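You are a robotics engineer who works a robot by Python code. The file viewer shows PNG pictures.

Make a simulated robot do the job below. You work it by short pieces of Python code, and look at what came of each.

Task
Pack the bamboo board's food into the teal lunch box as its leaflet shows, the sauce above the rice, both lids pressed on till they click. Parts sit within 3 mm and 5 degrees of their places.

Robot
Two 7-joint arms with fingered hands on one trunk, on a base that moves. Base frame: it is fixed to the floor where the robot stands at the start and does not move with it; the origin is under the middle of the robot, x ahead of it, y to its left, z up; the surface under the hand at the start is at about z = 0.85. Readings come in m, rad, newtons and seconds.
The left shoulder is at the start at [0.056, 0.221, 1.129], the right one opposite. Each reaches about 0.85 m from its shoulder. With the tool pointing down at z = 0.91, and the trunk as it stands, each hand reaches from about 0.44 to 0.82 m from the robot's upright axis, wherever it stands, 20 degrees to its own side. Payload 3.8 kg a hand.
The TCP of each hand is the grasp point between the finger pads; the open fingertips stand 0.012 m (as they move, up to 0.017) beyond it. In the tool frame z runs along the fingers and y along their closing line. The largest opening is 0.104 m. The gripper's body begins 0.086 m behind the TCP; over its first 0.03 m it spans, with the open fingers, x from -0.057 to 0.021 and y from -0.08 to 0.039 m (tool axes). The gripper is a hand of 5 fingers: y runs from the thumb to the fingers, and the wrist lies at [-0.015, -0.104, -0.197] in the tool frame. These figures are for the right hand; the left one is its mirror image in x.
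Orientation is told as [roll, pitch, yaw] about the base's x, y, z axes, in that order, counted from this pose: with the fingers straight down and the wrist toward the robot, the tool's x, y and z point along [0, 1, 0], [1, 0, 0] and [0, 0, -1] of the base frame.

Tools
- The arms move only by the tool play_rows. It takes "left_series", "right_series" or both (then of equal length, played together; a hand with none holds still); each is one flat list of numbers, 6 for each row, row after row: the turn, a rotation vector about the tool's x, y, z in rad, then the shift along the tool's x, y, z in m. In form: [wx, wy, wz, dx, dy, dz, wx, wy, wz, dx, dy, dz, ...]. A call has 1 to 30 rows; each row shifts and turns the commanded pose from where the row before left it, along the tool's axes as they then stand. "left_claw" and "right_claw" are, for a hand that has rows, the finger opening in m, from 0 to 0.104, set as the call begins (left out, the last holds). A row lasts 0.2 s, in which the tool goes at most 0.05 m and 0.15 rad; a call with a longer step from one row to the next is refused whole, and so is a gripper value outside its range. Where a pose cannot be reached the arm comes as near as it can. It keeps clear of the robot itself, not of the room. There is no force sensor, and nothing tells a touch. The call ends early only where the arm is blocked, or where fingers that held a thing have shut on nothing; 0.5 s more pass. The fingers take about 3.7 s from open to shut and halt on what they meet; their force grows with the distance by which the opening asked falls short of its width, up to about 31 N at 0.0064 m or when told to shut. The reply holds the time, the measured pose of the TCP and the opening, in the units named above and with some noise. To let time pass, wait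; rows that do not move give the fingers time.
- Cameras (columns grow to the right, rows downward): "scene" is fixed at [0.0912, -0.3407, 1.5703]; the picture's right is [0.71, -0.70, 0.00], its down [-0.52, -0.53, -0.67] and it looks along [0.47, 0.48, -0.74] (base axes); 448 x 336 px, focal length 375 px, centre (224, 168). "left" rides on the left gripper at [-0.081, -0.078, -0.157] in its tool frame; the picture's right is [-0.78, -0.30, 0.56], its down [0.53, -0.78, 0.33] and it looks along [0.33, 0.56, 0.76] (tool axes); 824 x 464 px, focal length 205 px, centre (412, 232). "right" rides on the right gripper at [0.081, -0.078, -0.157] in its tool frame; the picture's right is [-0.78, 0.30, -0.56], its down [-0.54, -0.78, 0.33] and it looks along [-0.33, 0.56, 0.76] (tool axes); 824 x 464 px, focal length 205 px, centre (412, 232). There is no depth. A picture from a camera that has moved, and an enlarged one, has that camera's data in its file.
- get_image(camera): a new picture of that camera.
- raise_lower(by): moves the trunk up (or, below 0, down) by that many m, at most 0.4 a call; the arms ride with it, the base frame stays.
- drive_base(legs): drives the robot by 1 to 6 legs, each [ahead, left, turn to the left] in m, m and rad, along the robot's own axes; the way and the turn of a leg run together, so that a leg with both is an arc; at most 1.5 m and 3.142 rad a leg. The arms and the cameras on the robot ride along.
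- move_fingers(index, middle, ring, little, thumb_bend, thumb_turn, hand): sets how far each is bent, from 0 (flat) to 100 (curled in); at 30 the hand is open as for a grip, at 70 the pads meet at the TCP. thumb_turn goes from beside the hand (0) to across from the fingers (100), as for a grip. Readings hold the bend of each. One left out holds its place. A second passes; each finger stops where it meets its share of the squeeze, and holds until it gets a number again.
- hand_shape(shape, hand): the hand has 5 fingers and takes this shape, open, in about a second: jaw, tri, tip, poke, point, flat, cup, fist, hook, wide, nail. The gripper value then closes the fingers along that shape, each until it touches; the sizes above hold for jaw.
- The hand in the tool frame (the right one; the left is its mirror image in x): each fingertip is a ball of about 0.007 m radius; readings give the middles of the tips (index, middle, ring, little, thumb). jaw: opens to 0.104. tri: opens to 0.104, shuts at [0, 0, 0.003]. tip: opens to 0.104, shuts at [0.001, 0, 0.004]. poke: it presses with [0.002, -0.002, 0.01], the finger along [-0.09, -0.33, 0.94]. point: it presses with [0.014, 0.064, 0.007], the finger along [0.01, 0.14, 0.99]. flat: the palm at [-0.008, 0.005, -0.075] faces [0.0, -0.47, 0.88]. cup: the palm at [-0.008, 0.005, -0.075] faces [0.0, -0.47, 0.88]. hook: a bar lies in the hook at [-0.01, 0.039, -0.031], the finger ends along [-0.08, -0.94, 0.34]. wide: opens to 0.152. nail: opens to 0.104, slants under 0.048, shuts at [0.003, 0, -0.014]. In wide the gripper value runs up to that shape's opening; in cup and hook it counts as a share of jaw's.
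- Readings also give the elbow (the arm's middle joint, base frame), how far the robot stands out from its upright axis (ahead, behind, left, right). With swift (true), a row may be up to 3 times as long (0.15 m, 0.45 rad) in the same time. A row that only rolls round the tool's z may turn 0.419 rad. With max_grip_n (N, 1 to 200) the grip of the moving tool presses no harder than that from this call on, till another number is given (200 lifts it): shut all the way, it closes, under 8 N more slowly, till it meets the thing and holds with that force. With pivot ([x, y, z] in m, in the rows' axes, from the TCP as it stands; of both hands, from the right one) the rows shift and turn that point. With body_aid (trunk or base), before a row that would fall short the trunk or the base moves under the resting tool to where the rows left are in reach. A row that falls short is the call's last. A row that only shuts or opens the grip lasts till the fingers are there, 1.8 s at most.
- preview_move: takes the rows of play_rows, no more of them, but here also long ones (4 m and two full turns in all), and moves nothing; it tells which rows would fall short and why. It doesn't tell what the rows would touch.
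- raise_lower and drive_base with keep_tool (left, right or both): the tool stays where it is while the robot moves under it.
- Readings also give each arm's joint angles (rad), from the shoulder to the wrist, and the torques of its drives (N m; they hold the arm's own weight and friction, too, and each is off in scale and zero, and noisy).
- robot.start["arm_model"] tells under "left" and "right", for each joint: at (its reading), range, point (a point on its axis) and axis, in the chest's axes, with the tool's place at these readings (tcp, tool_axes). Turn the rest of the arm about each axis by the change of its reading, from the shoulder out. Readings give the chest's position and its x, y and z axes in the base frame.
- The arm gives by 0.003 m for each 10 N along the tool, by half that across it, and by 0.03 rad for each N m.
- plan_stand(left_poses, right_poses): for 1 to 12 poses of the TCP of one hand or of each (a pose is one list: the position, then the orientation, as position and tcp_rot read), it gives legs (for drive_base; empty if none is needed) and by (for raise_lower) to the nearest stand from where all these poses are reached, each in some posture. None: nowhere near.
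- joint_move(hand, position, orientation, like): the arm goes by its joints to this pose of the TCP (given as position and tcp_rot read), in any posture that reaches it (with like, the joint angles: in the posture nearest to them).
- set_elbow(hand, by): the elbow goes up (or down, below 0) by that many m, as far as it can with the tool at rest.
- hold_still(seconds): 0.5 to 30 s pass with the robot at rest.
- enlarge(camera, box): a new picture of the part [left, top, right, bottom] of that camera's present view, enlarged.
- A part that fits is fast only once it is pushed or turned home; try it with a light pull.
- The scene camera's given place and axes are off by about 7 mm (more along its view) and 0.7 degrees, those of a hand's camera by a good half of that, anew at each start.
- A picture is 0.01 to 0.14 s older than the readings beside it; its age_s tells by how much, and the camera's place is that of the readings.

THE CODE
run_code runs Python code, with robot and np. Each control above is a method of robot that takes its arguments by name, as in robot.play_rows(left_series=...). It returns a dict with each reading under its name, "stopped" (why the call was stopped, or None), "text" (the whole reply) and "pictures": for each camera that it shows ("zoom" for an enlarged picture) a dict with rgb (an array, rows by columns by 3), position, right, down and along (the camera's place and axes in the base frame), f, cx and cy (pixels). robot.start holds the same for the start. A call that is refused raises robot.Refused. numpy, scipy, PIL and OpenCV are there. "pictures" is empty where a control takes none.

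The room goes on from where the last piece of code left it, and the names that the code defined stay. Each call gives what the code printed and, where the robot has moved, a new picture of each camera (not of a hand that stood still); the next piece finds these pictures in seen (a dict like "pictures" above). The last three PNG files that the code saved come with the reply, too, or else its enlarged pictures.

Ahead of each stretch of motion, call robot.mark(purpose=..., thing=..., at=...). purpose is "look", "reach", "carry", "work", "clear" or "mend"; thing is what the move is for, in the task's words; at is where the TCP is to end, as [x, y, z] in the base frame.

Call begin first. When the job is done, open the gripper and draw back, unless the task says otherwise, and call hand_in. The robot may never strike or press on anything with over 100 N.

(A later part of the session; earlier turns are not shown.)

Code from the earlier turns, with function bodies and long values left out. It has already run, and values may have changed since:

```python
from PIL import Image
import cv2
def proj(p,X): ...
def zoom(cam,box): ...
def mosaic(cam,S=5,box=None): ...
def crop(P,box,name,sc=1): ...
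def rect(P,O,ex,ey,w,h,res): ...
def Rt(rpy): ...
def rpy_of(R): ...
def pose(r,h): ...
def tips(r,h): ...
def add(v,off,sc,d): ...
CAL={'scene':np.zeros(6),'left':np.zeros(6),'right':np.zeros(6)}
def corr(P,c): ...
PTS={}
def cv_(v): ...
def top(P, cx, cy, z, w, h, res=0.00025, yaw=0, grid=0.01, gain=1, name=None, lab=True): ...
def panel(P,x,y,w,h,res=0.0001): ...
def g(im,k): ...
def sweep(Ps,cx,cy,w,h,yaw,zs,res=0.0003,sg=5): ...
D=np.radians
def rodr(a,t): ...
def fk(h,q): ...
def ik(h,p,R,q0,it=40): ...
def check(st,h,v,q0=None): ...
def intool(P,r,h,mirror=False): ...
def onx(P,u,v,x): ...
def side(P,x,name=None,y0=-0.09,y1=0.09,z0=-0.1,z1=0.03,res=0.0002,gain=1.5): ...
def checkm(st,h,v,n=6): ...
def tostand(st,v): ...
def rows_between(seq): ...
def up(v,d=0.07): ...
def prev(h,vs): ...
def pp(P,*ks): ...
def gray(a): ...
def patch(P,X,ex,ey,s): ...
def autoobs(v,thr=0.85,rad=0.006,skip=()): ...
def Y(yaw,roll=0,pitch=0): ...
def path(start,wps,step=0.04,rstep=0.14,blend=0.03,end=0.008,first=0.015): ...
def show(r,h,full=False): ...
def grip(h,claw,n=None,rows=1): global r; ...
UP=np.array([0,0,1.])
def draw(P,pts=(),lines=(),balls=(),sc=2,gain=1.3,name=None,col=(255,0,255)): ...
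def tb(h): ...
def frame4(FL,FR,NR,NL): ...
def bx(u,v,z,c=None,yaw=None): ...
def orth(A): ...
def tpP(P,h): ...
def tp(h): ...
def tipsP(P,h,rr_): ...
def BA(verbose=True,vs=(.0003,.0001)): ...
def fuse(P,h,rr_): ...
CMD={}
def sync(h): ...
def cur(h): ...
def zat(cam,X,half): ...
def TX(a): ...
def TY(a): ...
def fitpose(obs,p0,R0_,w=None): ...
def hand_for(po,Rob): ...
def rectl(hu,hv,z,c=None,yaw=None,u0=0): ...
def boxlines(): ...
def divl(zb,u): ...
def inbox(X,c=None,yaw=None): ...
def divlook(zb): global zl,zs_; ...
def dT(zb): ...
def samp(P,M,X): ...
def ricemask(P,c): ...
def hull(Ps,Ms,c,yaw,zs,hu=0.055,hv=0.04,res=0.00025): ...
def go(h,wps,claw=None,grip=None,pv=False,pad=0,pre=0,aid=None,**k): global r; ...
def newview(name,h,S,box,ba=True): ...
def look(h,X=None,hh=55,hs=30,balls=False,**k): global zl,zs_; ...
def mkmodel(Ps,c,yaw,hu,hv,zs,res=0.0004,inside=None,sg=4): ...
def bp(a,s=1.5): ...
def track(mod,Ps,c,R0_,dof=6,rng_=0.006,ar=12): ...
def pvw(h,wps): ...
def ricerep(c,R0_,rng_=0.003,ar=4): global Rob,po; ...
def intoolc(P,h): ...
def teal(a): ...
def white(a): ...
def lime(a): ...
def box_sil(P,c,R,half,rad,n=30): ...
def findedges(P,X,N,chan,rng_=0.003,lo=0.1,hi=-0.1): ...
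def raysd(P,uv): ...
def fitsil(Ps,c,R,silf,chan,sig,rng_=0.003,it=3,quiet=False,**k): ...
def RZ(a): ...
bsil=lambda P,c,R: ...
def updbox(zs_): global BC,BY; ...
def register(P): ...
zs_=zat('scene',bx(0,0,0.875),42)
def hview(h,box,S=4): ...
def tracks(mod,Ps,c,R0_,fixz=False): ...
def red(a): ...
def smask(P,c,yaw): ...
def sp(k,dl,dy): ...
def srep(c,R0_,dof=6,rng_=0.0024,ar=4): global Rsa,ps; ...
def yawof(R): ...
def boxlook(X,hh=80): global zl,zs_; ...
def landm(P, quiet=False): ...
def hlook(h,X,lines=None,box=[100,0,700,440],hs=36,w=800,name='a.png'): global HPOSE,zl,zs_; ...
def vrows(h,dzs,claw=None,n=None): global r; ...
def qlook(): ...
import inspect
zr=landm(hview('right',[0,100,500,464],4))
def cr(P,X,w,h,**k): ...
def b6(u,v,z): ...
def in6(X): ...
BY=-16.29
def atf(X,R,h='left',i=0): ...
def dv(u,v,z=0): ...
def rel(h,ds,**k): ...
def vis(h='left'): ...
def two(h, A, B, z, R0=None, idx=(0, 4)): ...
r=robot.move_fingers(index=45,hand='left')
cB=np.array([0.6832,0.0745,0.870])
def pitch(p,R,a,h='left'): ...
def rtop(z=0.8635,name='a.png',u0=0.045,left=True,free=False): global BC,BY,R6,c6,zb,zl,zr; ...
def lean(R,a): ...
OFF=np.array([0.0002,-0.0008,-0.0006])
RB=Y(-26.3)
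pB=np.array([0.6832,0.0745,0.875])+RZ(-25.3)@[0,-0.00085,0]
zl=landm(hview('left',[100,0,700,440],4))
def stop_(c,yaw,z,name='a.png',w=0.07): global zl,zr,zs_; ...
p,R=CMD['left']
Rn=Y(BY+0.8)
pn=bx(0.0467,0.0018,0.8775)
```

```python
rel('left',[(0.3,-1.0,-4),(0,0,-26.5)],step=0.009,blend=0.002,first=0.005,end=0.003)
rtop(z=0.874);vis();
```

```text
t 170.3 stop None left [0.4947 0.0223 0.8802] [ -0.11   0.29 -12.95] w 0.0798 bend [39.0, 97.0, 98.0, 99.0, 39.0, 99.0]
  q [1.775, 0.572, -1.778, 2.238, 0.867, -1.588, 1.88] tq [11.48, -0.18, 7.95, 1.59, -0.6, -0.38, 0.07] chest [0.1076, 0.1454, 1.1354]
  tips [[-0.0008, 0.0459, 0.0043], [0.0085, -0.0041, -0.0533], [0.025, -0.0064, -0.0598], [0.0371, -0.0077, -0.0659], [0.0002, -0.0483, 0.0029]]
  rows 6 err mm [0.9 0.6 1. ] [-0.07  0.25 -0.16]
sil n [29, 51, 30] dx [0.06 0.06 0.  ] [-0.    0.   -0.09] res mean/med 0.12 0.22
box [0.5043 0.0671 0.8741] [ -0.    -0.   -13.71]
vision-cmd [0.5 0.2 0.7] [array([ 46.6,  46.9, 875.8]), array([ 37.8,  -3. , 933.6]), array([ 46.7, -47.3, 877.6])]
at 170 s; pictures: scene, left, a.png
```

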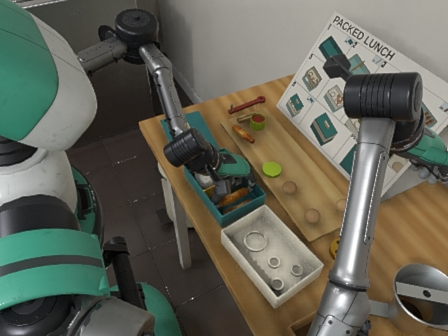

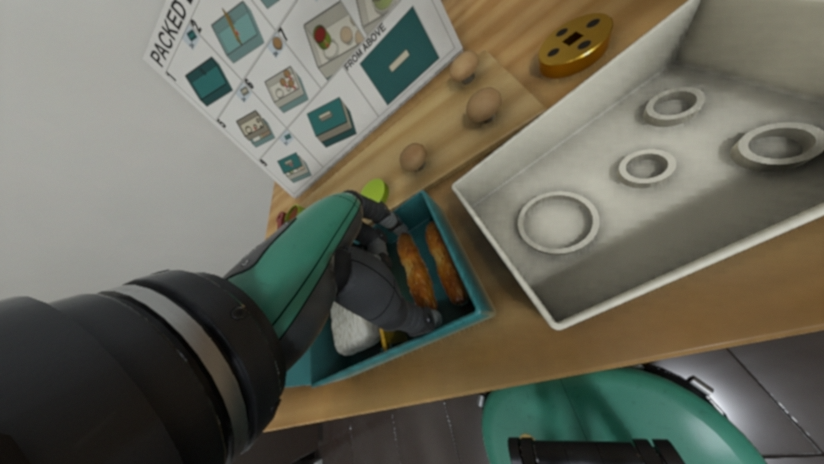

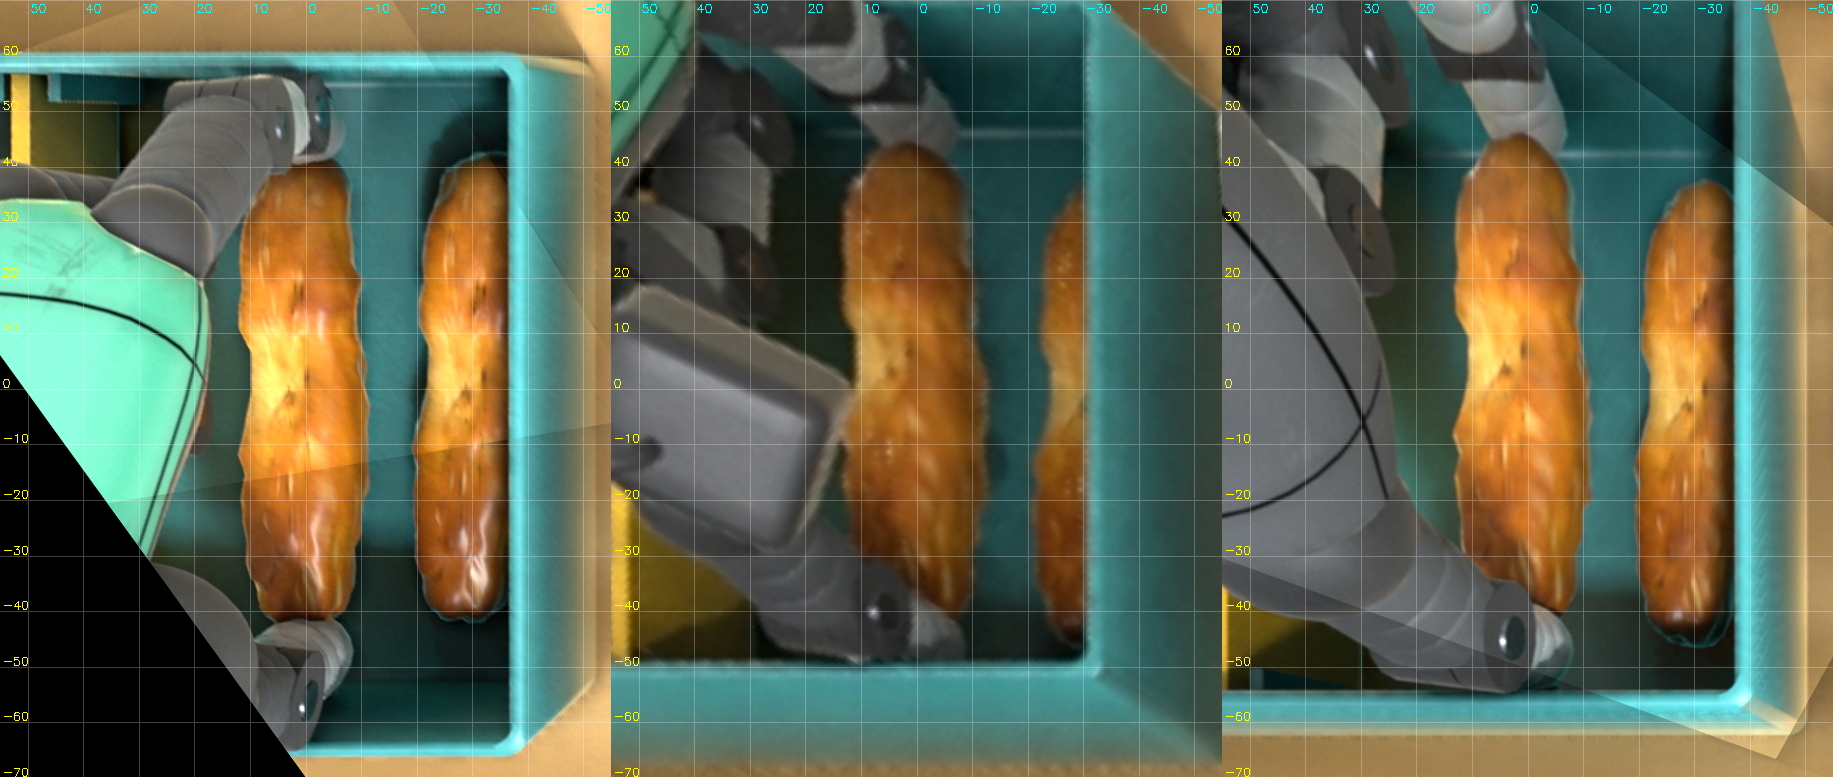

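```python
rel('left',[(0.5,0,-2.7)])
robot.mark(purpose='clear',thing='sausage',at=(CMD['left'][0]+UP*0.04).tolist())
grip('left',0.091,3,rows=2)
rtop();vis();
```

```text
t 171.0 stop None left [0.4949 0.0229 0.8775] [ -0.11   0.29 -12.95] w 0.0796 bend [40.0, 97.0, 98.0, 99.0, 39.0, 99.0]
  q [1.77, 0.571, -1.784, 2.234, 0.86, -1.585, 1.881] tq [11.66, -0.29, 7.64, 1.12, -0.62, -0.31, -0.02] chest [0.1075, 0.1456, 1.1354]
  tips [[-0.0008, 0.0459, 0.0043], [0.0085, -0.0041, -0.0533], [0.025, -0.0064, -0.0598], [0.0371, -0.0077, -0.0659], [0.0002, -0.0483, 0.0029]]
  rows 1 err mm [0.8 0.6 0.8] [-0.02  0.24 -0.16]
t 172.6 stop None left [0.4945 0.0222 0.876 ] [ -0.11   0.29 -12.95] w 0.0912 bend [37.0, 97.0, 98.0, 99.0, 34.0, 98.0]
  q [1.77, 0.571, -1.785, 2.234, 0.857, -1.583, 1.881] tq [12.03, 0.21, 8.54, 1.97, -0.81, -0.29, 0.11] chest [0.1076, 0.1457, 1.1354]
  tips [[0.0002, 0.0494, 0.0052], [0.0085, -0.0041, -0.0533], [0.025, -0.0064, -0.0598], [0.0371, -0.0077, -0.0659], [-0.0004, -0.0502, 0.0041]]
sil n [32, 51, 25] dx [ 0.03 -0.12 -0.  ] [-0.    0.    0.02] res mean/med 0.1 0.24
box [0.5043 0.067  0.8741] [ -0.     0.   -13.69]
vision-cmd [ 1.1  0.4 -0.6] [array([ 45.6,  50.8, 871. ]), array([ 37.8,  -2.6, 929.6]), array([ 47.3, -48.8, 872.4])]
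at 173 s; pictures: scene, left, a.png
```

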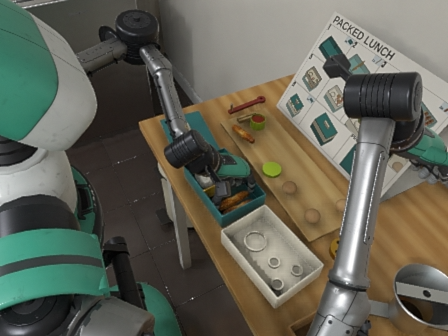

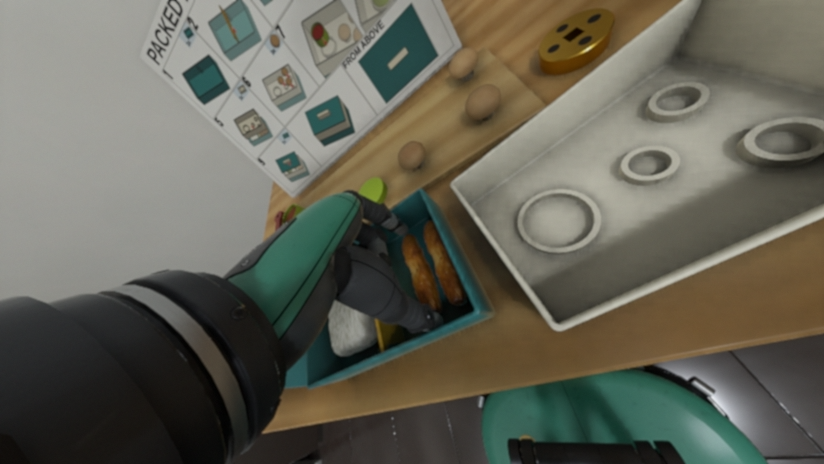

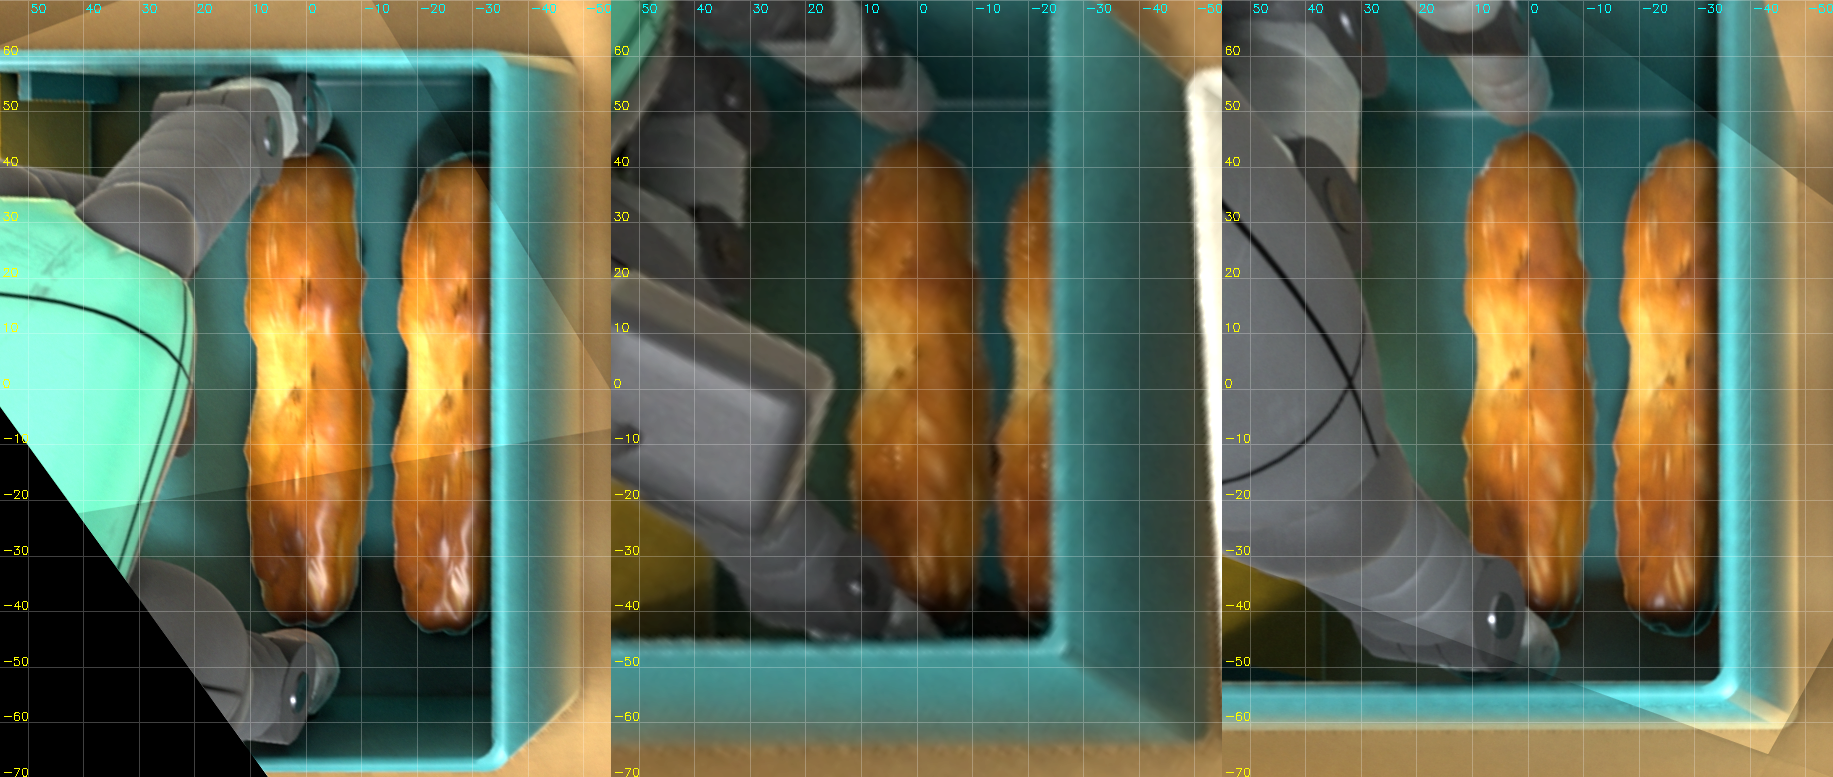

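```python
vrows('left',[0,0.003,0.006,0.012,0.018],claw=0.0805,n=10)
rtop(free=True);vis();
```

```text
t 174.5 stop None left [0.4944 0.0193 0.9155] [ -0.11   0.29 -12.95] w 0.0821 bend [39.0, 93.0, 96.0, 97.0, 38.0, 99.0]
  q [1.843, 0.576, -1.714, 2.244, 0.972, -1.62, 1.847] tq [12.28, 0.05, 8.5, 0.62, -0.68, -0.44, 0.05] chest [0.1083, 0.1448, 1.1349]
  tips [[-0.0001, 0.0466, 0.0038], [0.0088, -0.0041, -0.047], [0.0248, -0.007, -0.0568], [0.0356, -0.0088, -0.0622], [-0.0002, -0.0478, 0.0033]]
sil n [30, 53, 32] dx [ 0.05 -0.37  0.06] [-0.49  0.11  0.04] res mean/med 0.14 0.1
box [0.5044 0.0666 0.8741] [ -0.51  -0.01 -13.64]
vision-cmd [ 1.1 -2.   0.3] [array([ 48. ,  48.5, 912.2]), array([ 39.5,  -2.1, 963.2]), array([ 49. , -45.9, 913.1])]
at 175 s; pictures: scene, left, a.png
```

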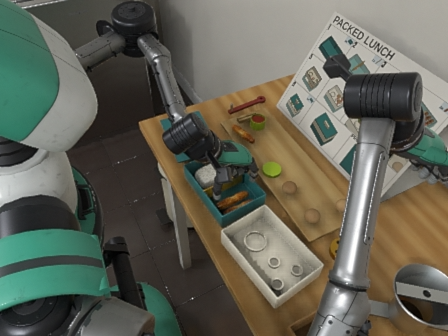

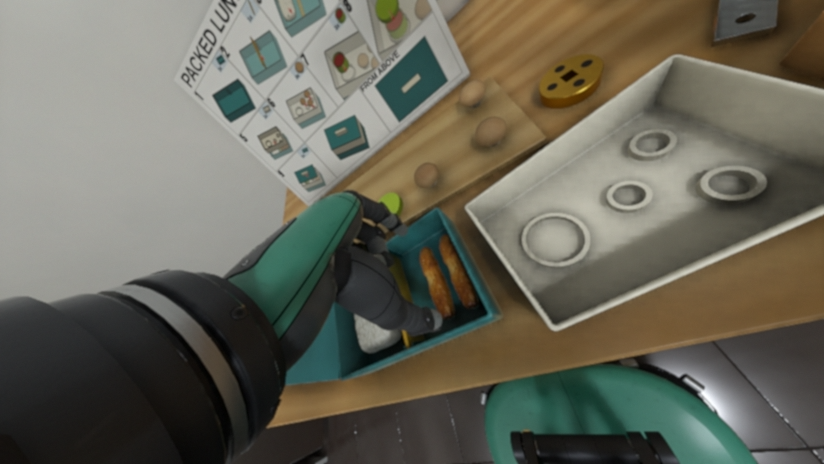

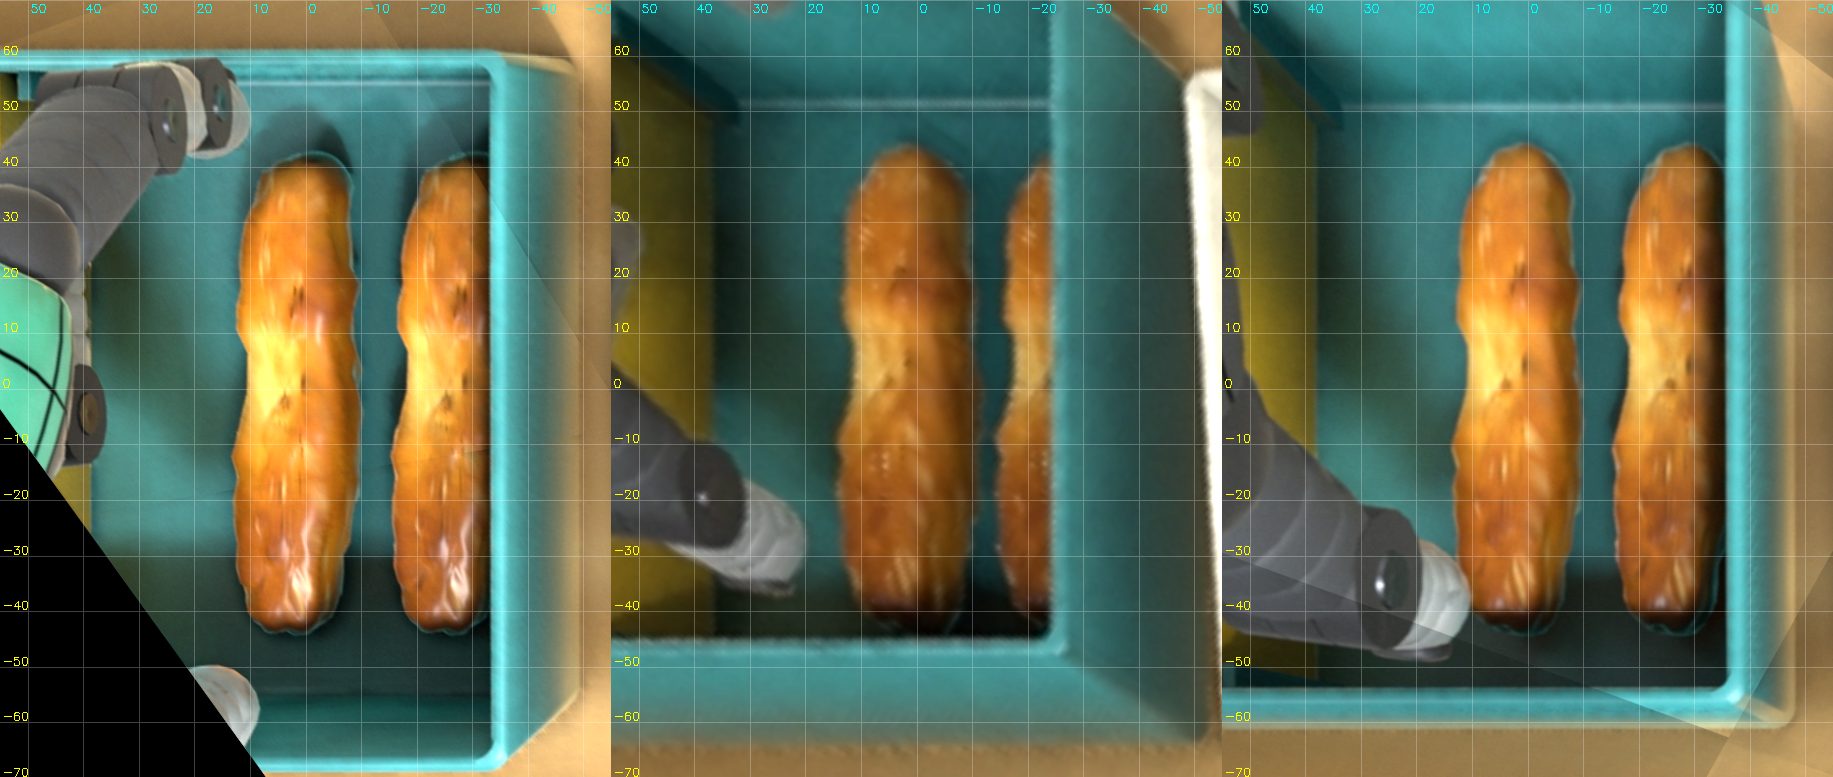

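```python
OFF=np.array([0.0008,0.0,0.0])
Rn=Y(BY-0.5);pn=bx(0.0235,0.001,0.870)-OFF
robot.mark(purpose='mend',thing='sausage',at=(pn+dv(6,0,0)).tolist())
go('left',[(pn+UP*0.028,Rn),(pn,Rn),(pn+dv(4.5,0.5,0),Rn)],claw=0.05,step=0.012,first=0.008,end=0.002,blend=0.002)
rtop();vis();
```

```text
t 176.6 stop None left [0.4979 0.0408 0.8701] [ -0.06   0.23 -14.15] w 0.0507 bend [50.0, 93.0, 95.0, 96.0, 51.0, 100.0]
  q [1.775, 0.646, -1.817, 2.283, 0.826, -1.545, 1.857] tq [11.82, -0.18, 8.0, 1.72, -0.79, -0.33, 0.04] chest [0.1089, 0.1456, 1.1353]
  tips [[0.0002, 0.0317, 0.0034], [0.0088, -0.0041, -0.047], [0.0255, -0.007, -0.0545], [0.0364, -0.0079, -0.0615], [0.0003, -0.0332, 0.0026]]
  rows 9 err mm [-0.4  1.2 -0.2] [-0.01  0.16  0.  ]
sil n [28, 53, 40] dx [ 0.13  0.56 -0.  ] [ 0.    0.   -0.05] res mean/med 0.01 0.27
box [0.5045 0.0672 0.8741] [  0.     0.   -13.69]
vision-cmd [ 0.7  0.5 -0.1] [array([ 28.2,  33. , 866.5]), array([ 19.2,  -2.6, 916.9]), array([ 27.5, -31.9, 867.4])]
at 177 s; pictures: scene, left, a.png
```

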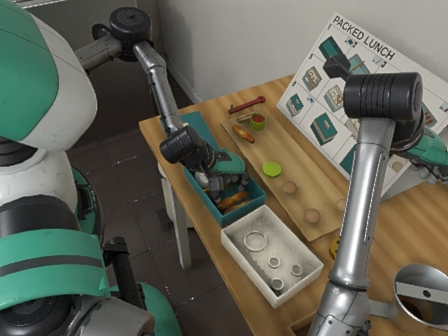

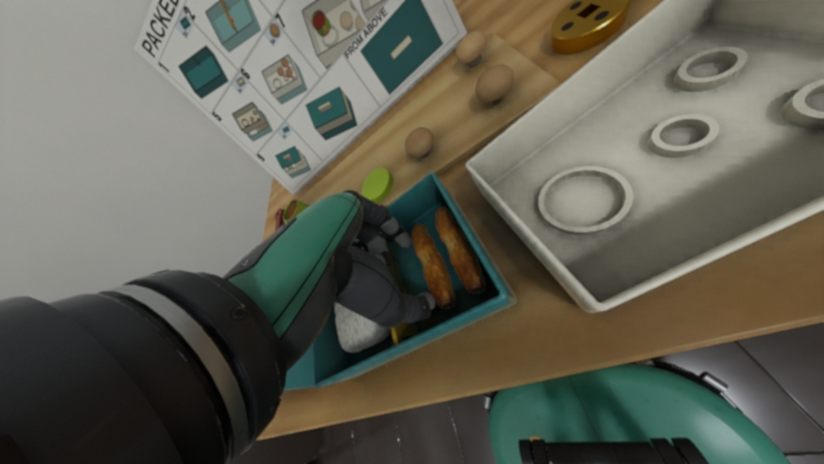

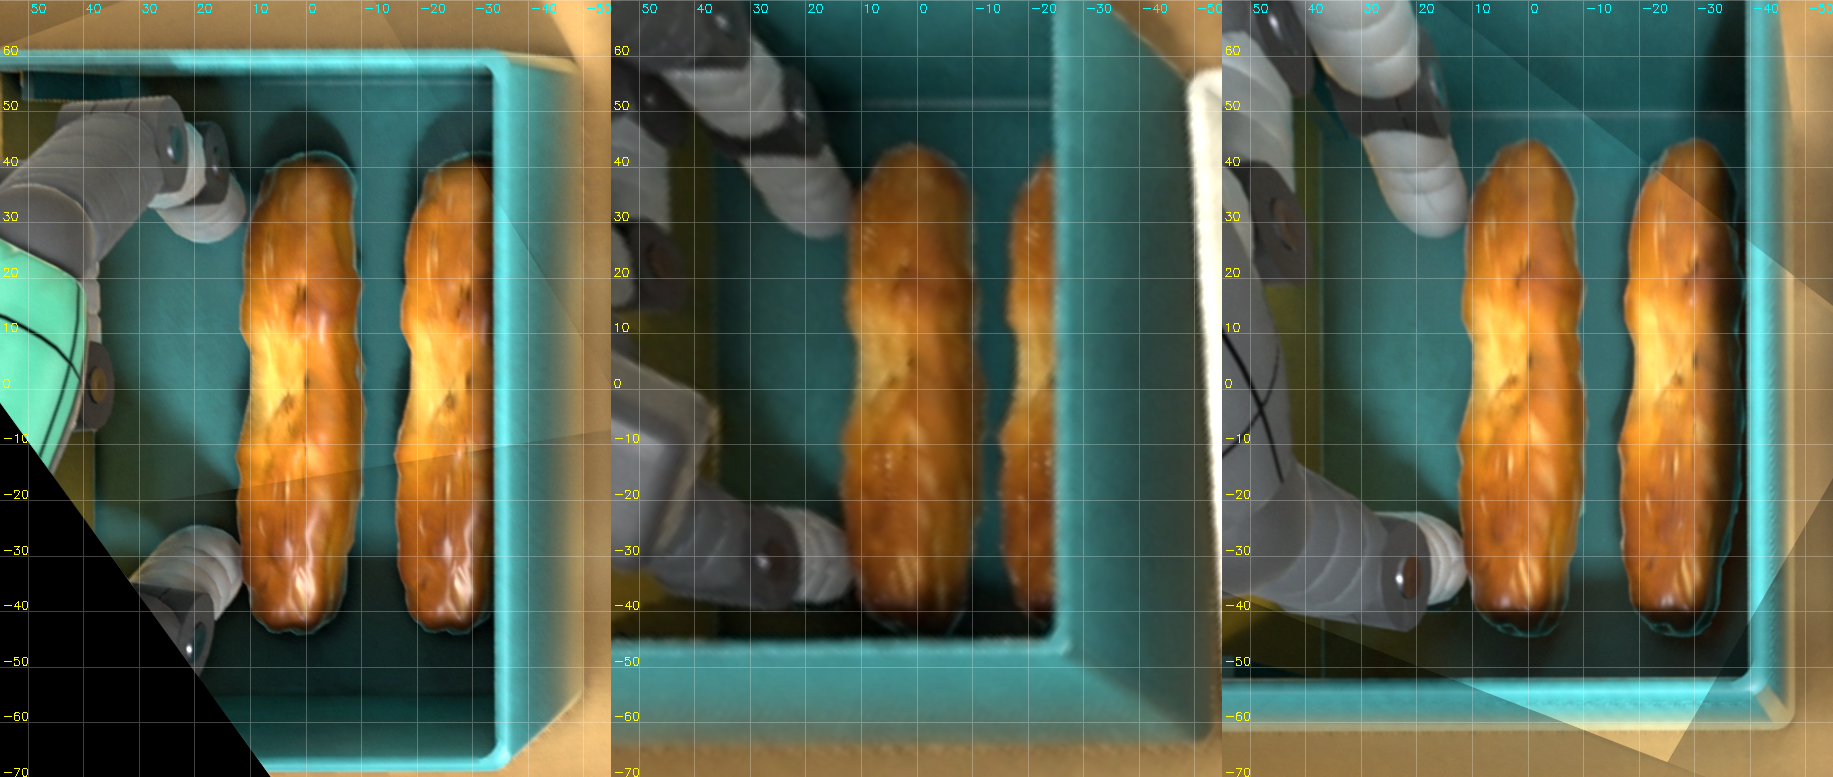

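```python
p,R=CMD['left']
go('left',[(p+dv(2.0,0.5,0),RZ(0.5)@R)],step=0.0015,first=0.0015,end=0.0015)
rtop();vis();
```

```text
t 177.5 stop None left [0.4987 0.0375 0.8691] [ -0.17   0.23 -13.64] w 0.0507 bend [50.0, 93.0, 95.0, 96.0, 51.0, 100.0]
  q [1.772, 0.634, -1.812, 2.272, 0.829, -1.553, 1.866] tq [12.65, -0.35, 8.66, 1.3, -0.62, -0.49, 0.0] chest [0.1089, 0.1457, 1.1353]
  tips [[0.0002, 0.0317, 0.0034], [0.0088, -0.0041, -0.047], [0.0255, -0.007, -0.0545], [0.0364, -0.0079, -0.0615], [0.0003, -0.0332, 0.0026]]
  rows 2 err mm [ 0.4  0.6 -0.5] [-0.12  0.23  0.04]
sil n [20, 53, 33] dx [ 0.01  0.29 -0.  ] [0.   0.   0.05] res mean/med -0.01 0.19
box [0.5045 0.0675 0.8741] [  0.     0.   -13.64]
vision-cmd [ 0.4  0.  -0.3] [array([ 30.8,  33.4, 866.2]), array([ 22. ,  -2.3, 916.7]), array([ 30.6, -31.5, 867.2])]
at 178 s; pictures: scene, a.png
```

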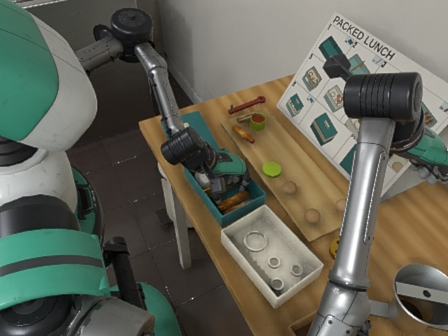

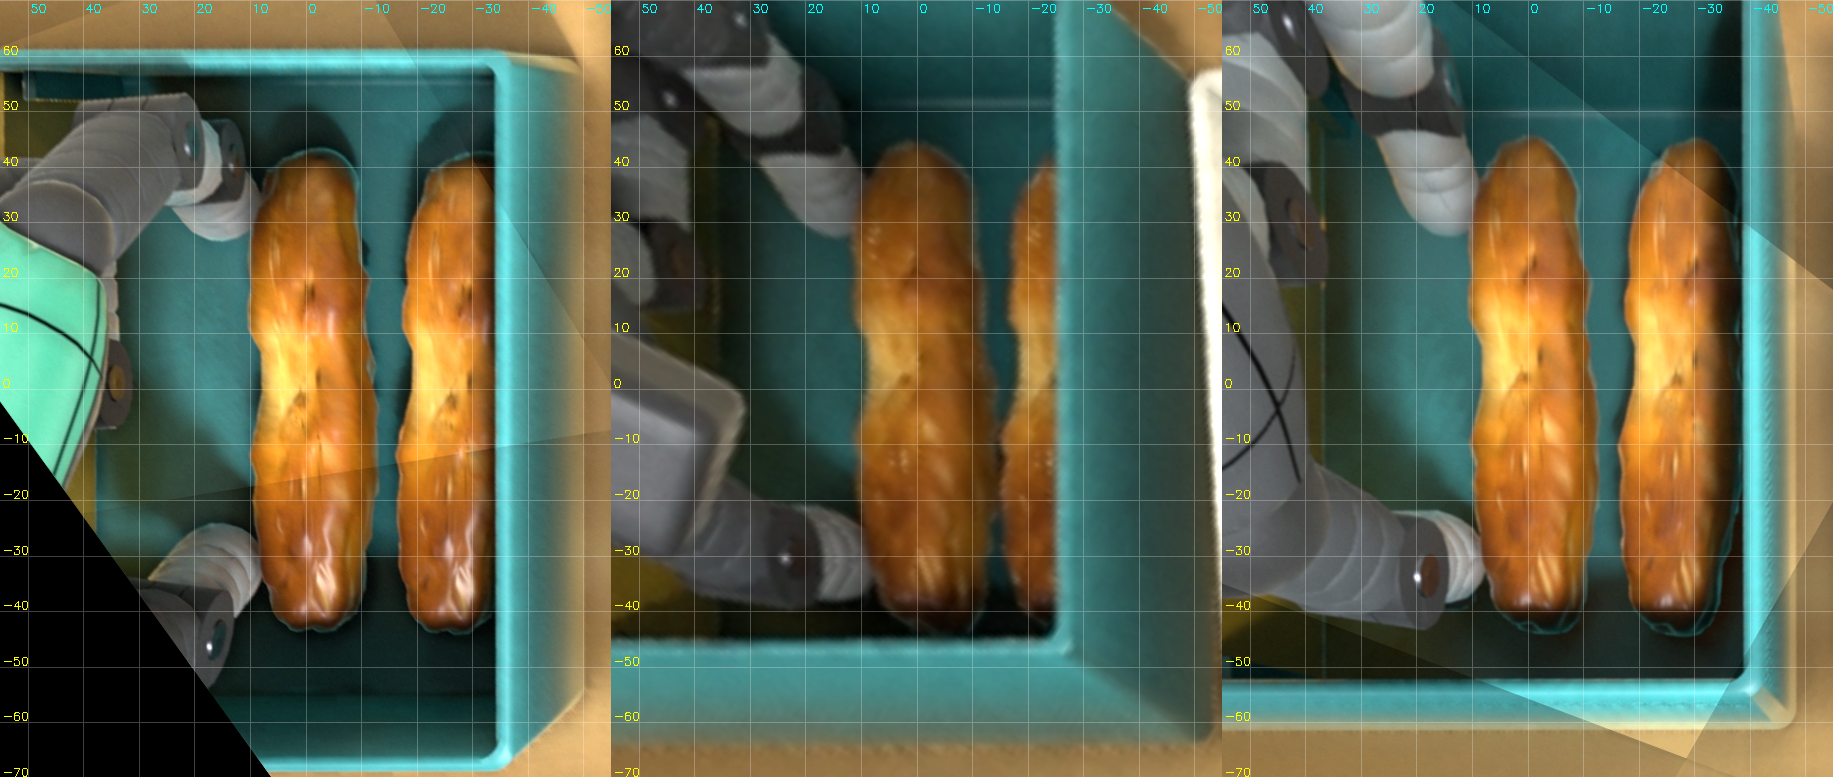

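```python
cA=np.array([0.6765,0.1584,0.870])
zA=zat('scene',cA,22)
cands=[('S',zA)]+[(k,cv_(k)) for k in ['R1','L0','L1','L2','L4','L6','L7']]
ims=[]
for k,P in cands:
    d=cA-P['position'];n=np.linalg.norm(d)
    im=top(P,cA[0],cA[1],0.871,0.04,0.11,res=0.0002,yaw=D(-94.8),gain=1.4);cv2.putText(im,k,(60,40),0,0.8,(255,255,255),2);ims.append(im)
    print(k,n.round(3),(RZ(94.8)@d/n).round(2))
Image.fromarray(np.hstack(ims)).save('a.png')
z=zoom('right',[310,62,390,132]);print(z['rgb'].shape)
Image.fromarray(g(z['rgb'],1.5)).resize((z['rgb'].shape[1]*2,z['rgb'].shape[0]*2),Image.BICUBIC).save('b.png')
print([k for k in PTS])
```

```text
S 1.034 [-0.52  0.52 -0.67]
R1 0.548 [-0.58  0.28 -0.76]
L0 0.483 [ 0.    0.41 -0.91]
L1 0.449 [-0.07  0.16 -0.98]
L2 0.361 [ 0.17  0.23 -0.96]
L4 0.352 [-0.03  0.78 -0.62]
L6 0.187 [-0.04 -0.13 -0.99]
L7 0.41 [-0.6   0.64 -0.48]
(464, 824, 3)
['bFL', 'bFR', 'bNL', 'bNR', 'cbTL', 'cbTR', 'crank', 'dBN', 'dTF', 'dTN', 'faBL', 'faBR', 'faTL', 'hole', 'inBL', 'inBR', 'lFL', 'lFR', 'lNL', 'lNR', 'lfBL', 'lfBR', 'st1', 'st2', 'tFL', 'tFR', 'tNL', 'tNR', 'y1', 'y2', 'y3', 'y4', 'p00', 'p01', 'p02', 'p03', 'p04', 'p05', 'p06', 'p07', 'p08', 'p09', 'p10', 'p11', 'p12', 'p13', 'p14', 'p15', 'p16']
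at 178 s; pictures: a.png, b.png
```

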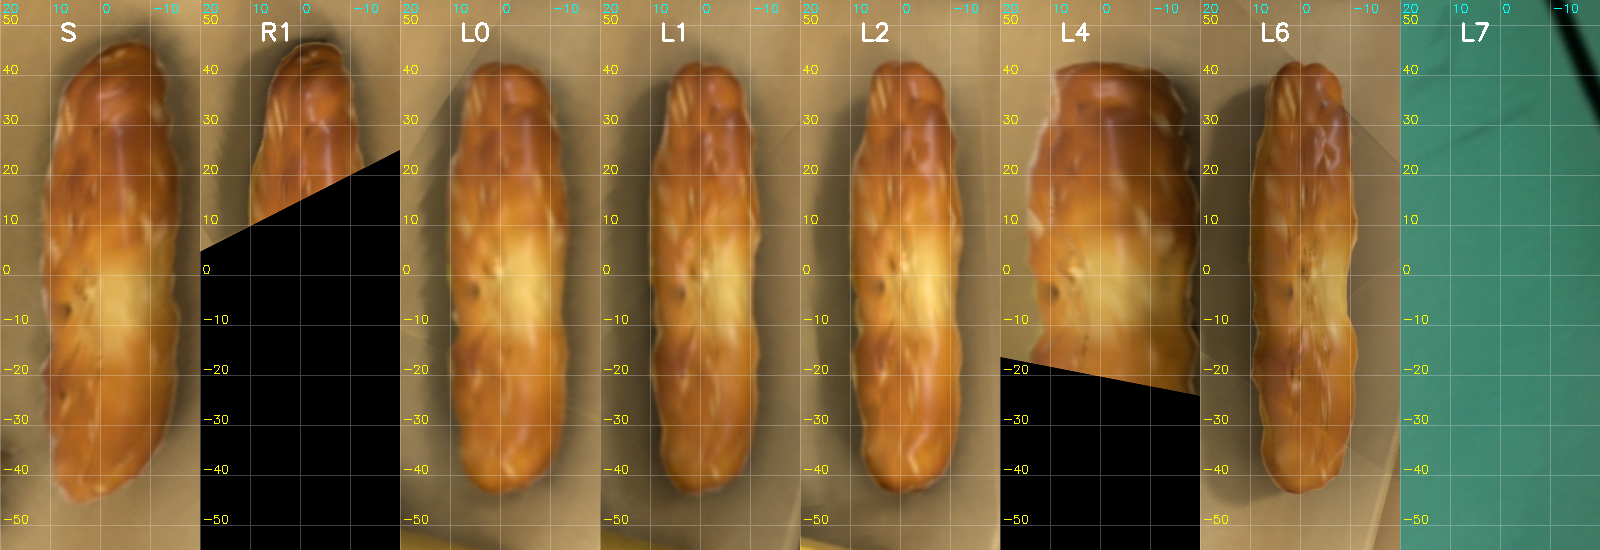

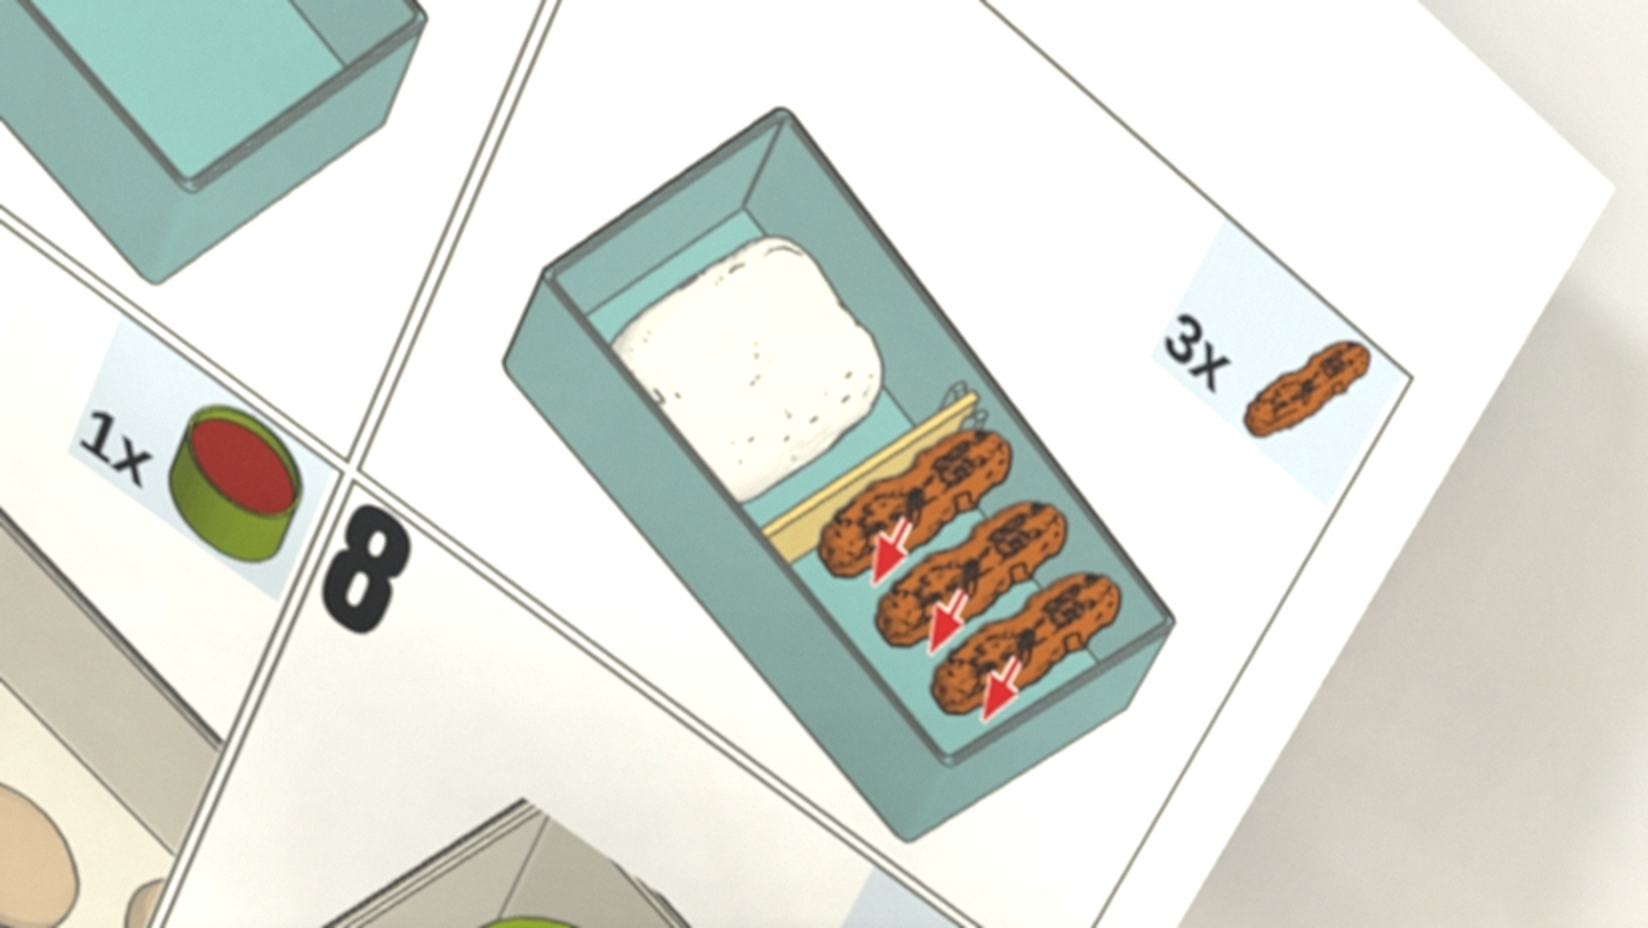

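```python
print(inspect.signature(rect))
Q=np.array([PTS[k] for k in PTS if k.startswith('p') ]+[PTS['lfBL'],PTS['lfBR']])
Q2=np.array([PTS[k] for k in ['lfBL','lfBR','faBL','faBR','faTL','inBL','inBR']]);c0=Q2.mean(0)
Q=Q[Q[:,2]>0.87];Q=np.vstack([Q,Q2]);c0=Q.mean(0);n=np.linalg.svd(Q-c0)[2][2];print(((Q-c0)@n*1000).round(1))
if n[2]<0:n=-n
ex=PTS['lfBR']-PTS['lfBL'];ex/=np.linalg.norm(ex);ey=np.cross(ex,n);print(n,ex,ey)
zz=corr(fuse(z,'right',r),CAL['right'])
d=raysd(zz,np.array([[490.,280.]]))[0];X=zz['position']+d*((c0-zz['position'])@n)/(d@n);print(X)
ims=[]
for k in ['L1','L2','L5','L6']:
    P=cv_(k);dd=X-P['position'];print(k,np.linalg.norm(dd),dd@n/np.linalg.norm(dd),proj(P,X),P['rgb'].shape)
    ims.append(g(rect(P,X-ex*0.03-ey*0.04,ex,ey,0.075,0.065,0.00008),1.3))
ims[0]=g(rect(zz,X-ex*0.03-ey*0.04,ex,ey,0.075,0.065,0.00008),1.3)
Image.fromarray(np.vstack([np.hstack(ims[:2]),np.hstack(ims[2:])])).save('a.png')
```

```text
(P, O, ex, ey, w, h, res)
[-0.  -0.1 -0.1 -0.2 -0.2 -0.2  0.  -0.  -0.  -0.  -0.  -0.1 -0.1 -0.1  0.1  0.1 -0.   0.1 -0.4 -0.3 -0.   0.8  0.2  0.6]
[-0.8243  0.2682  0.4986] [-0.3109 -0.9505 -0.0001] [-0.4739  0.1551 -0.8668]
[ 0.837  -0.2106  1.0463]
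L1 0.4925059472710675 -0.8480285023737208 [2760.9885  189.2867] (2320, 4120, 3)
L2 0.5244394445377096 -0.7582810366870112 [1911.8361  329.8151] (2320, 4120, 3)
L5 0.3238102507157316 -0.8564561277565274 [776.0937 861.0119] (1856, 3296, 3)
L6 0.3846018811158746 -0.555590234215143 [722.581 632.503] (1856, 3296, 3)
at 178 s; pictures: a.png
```

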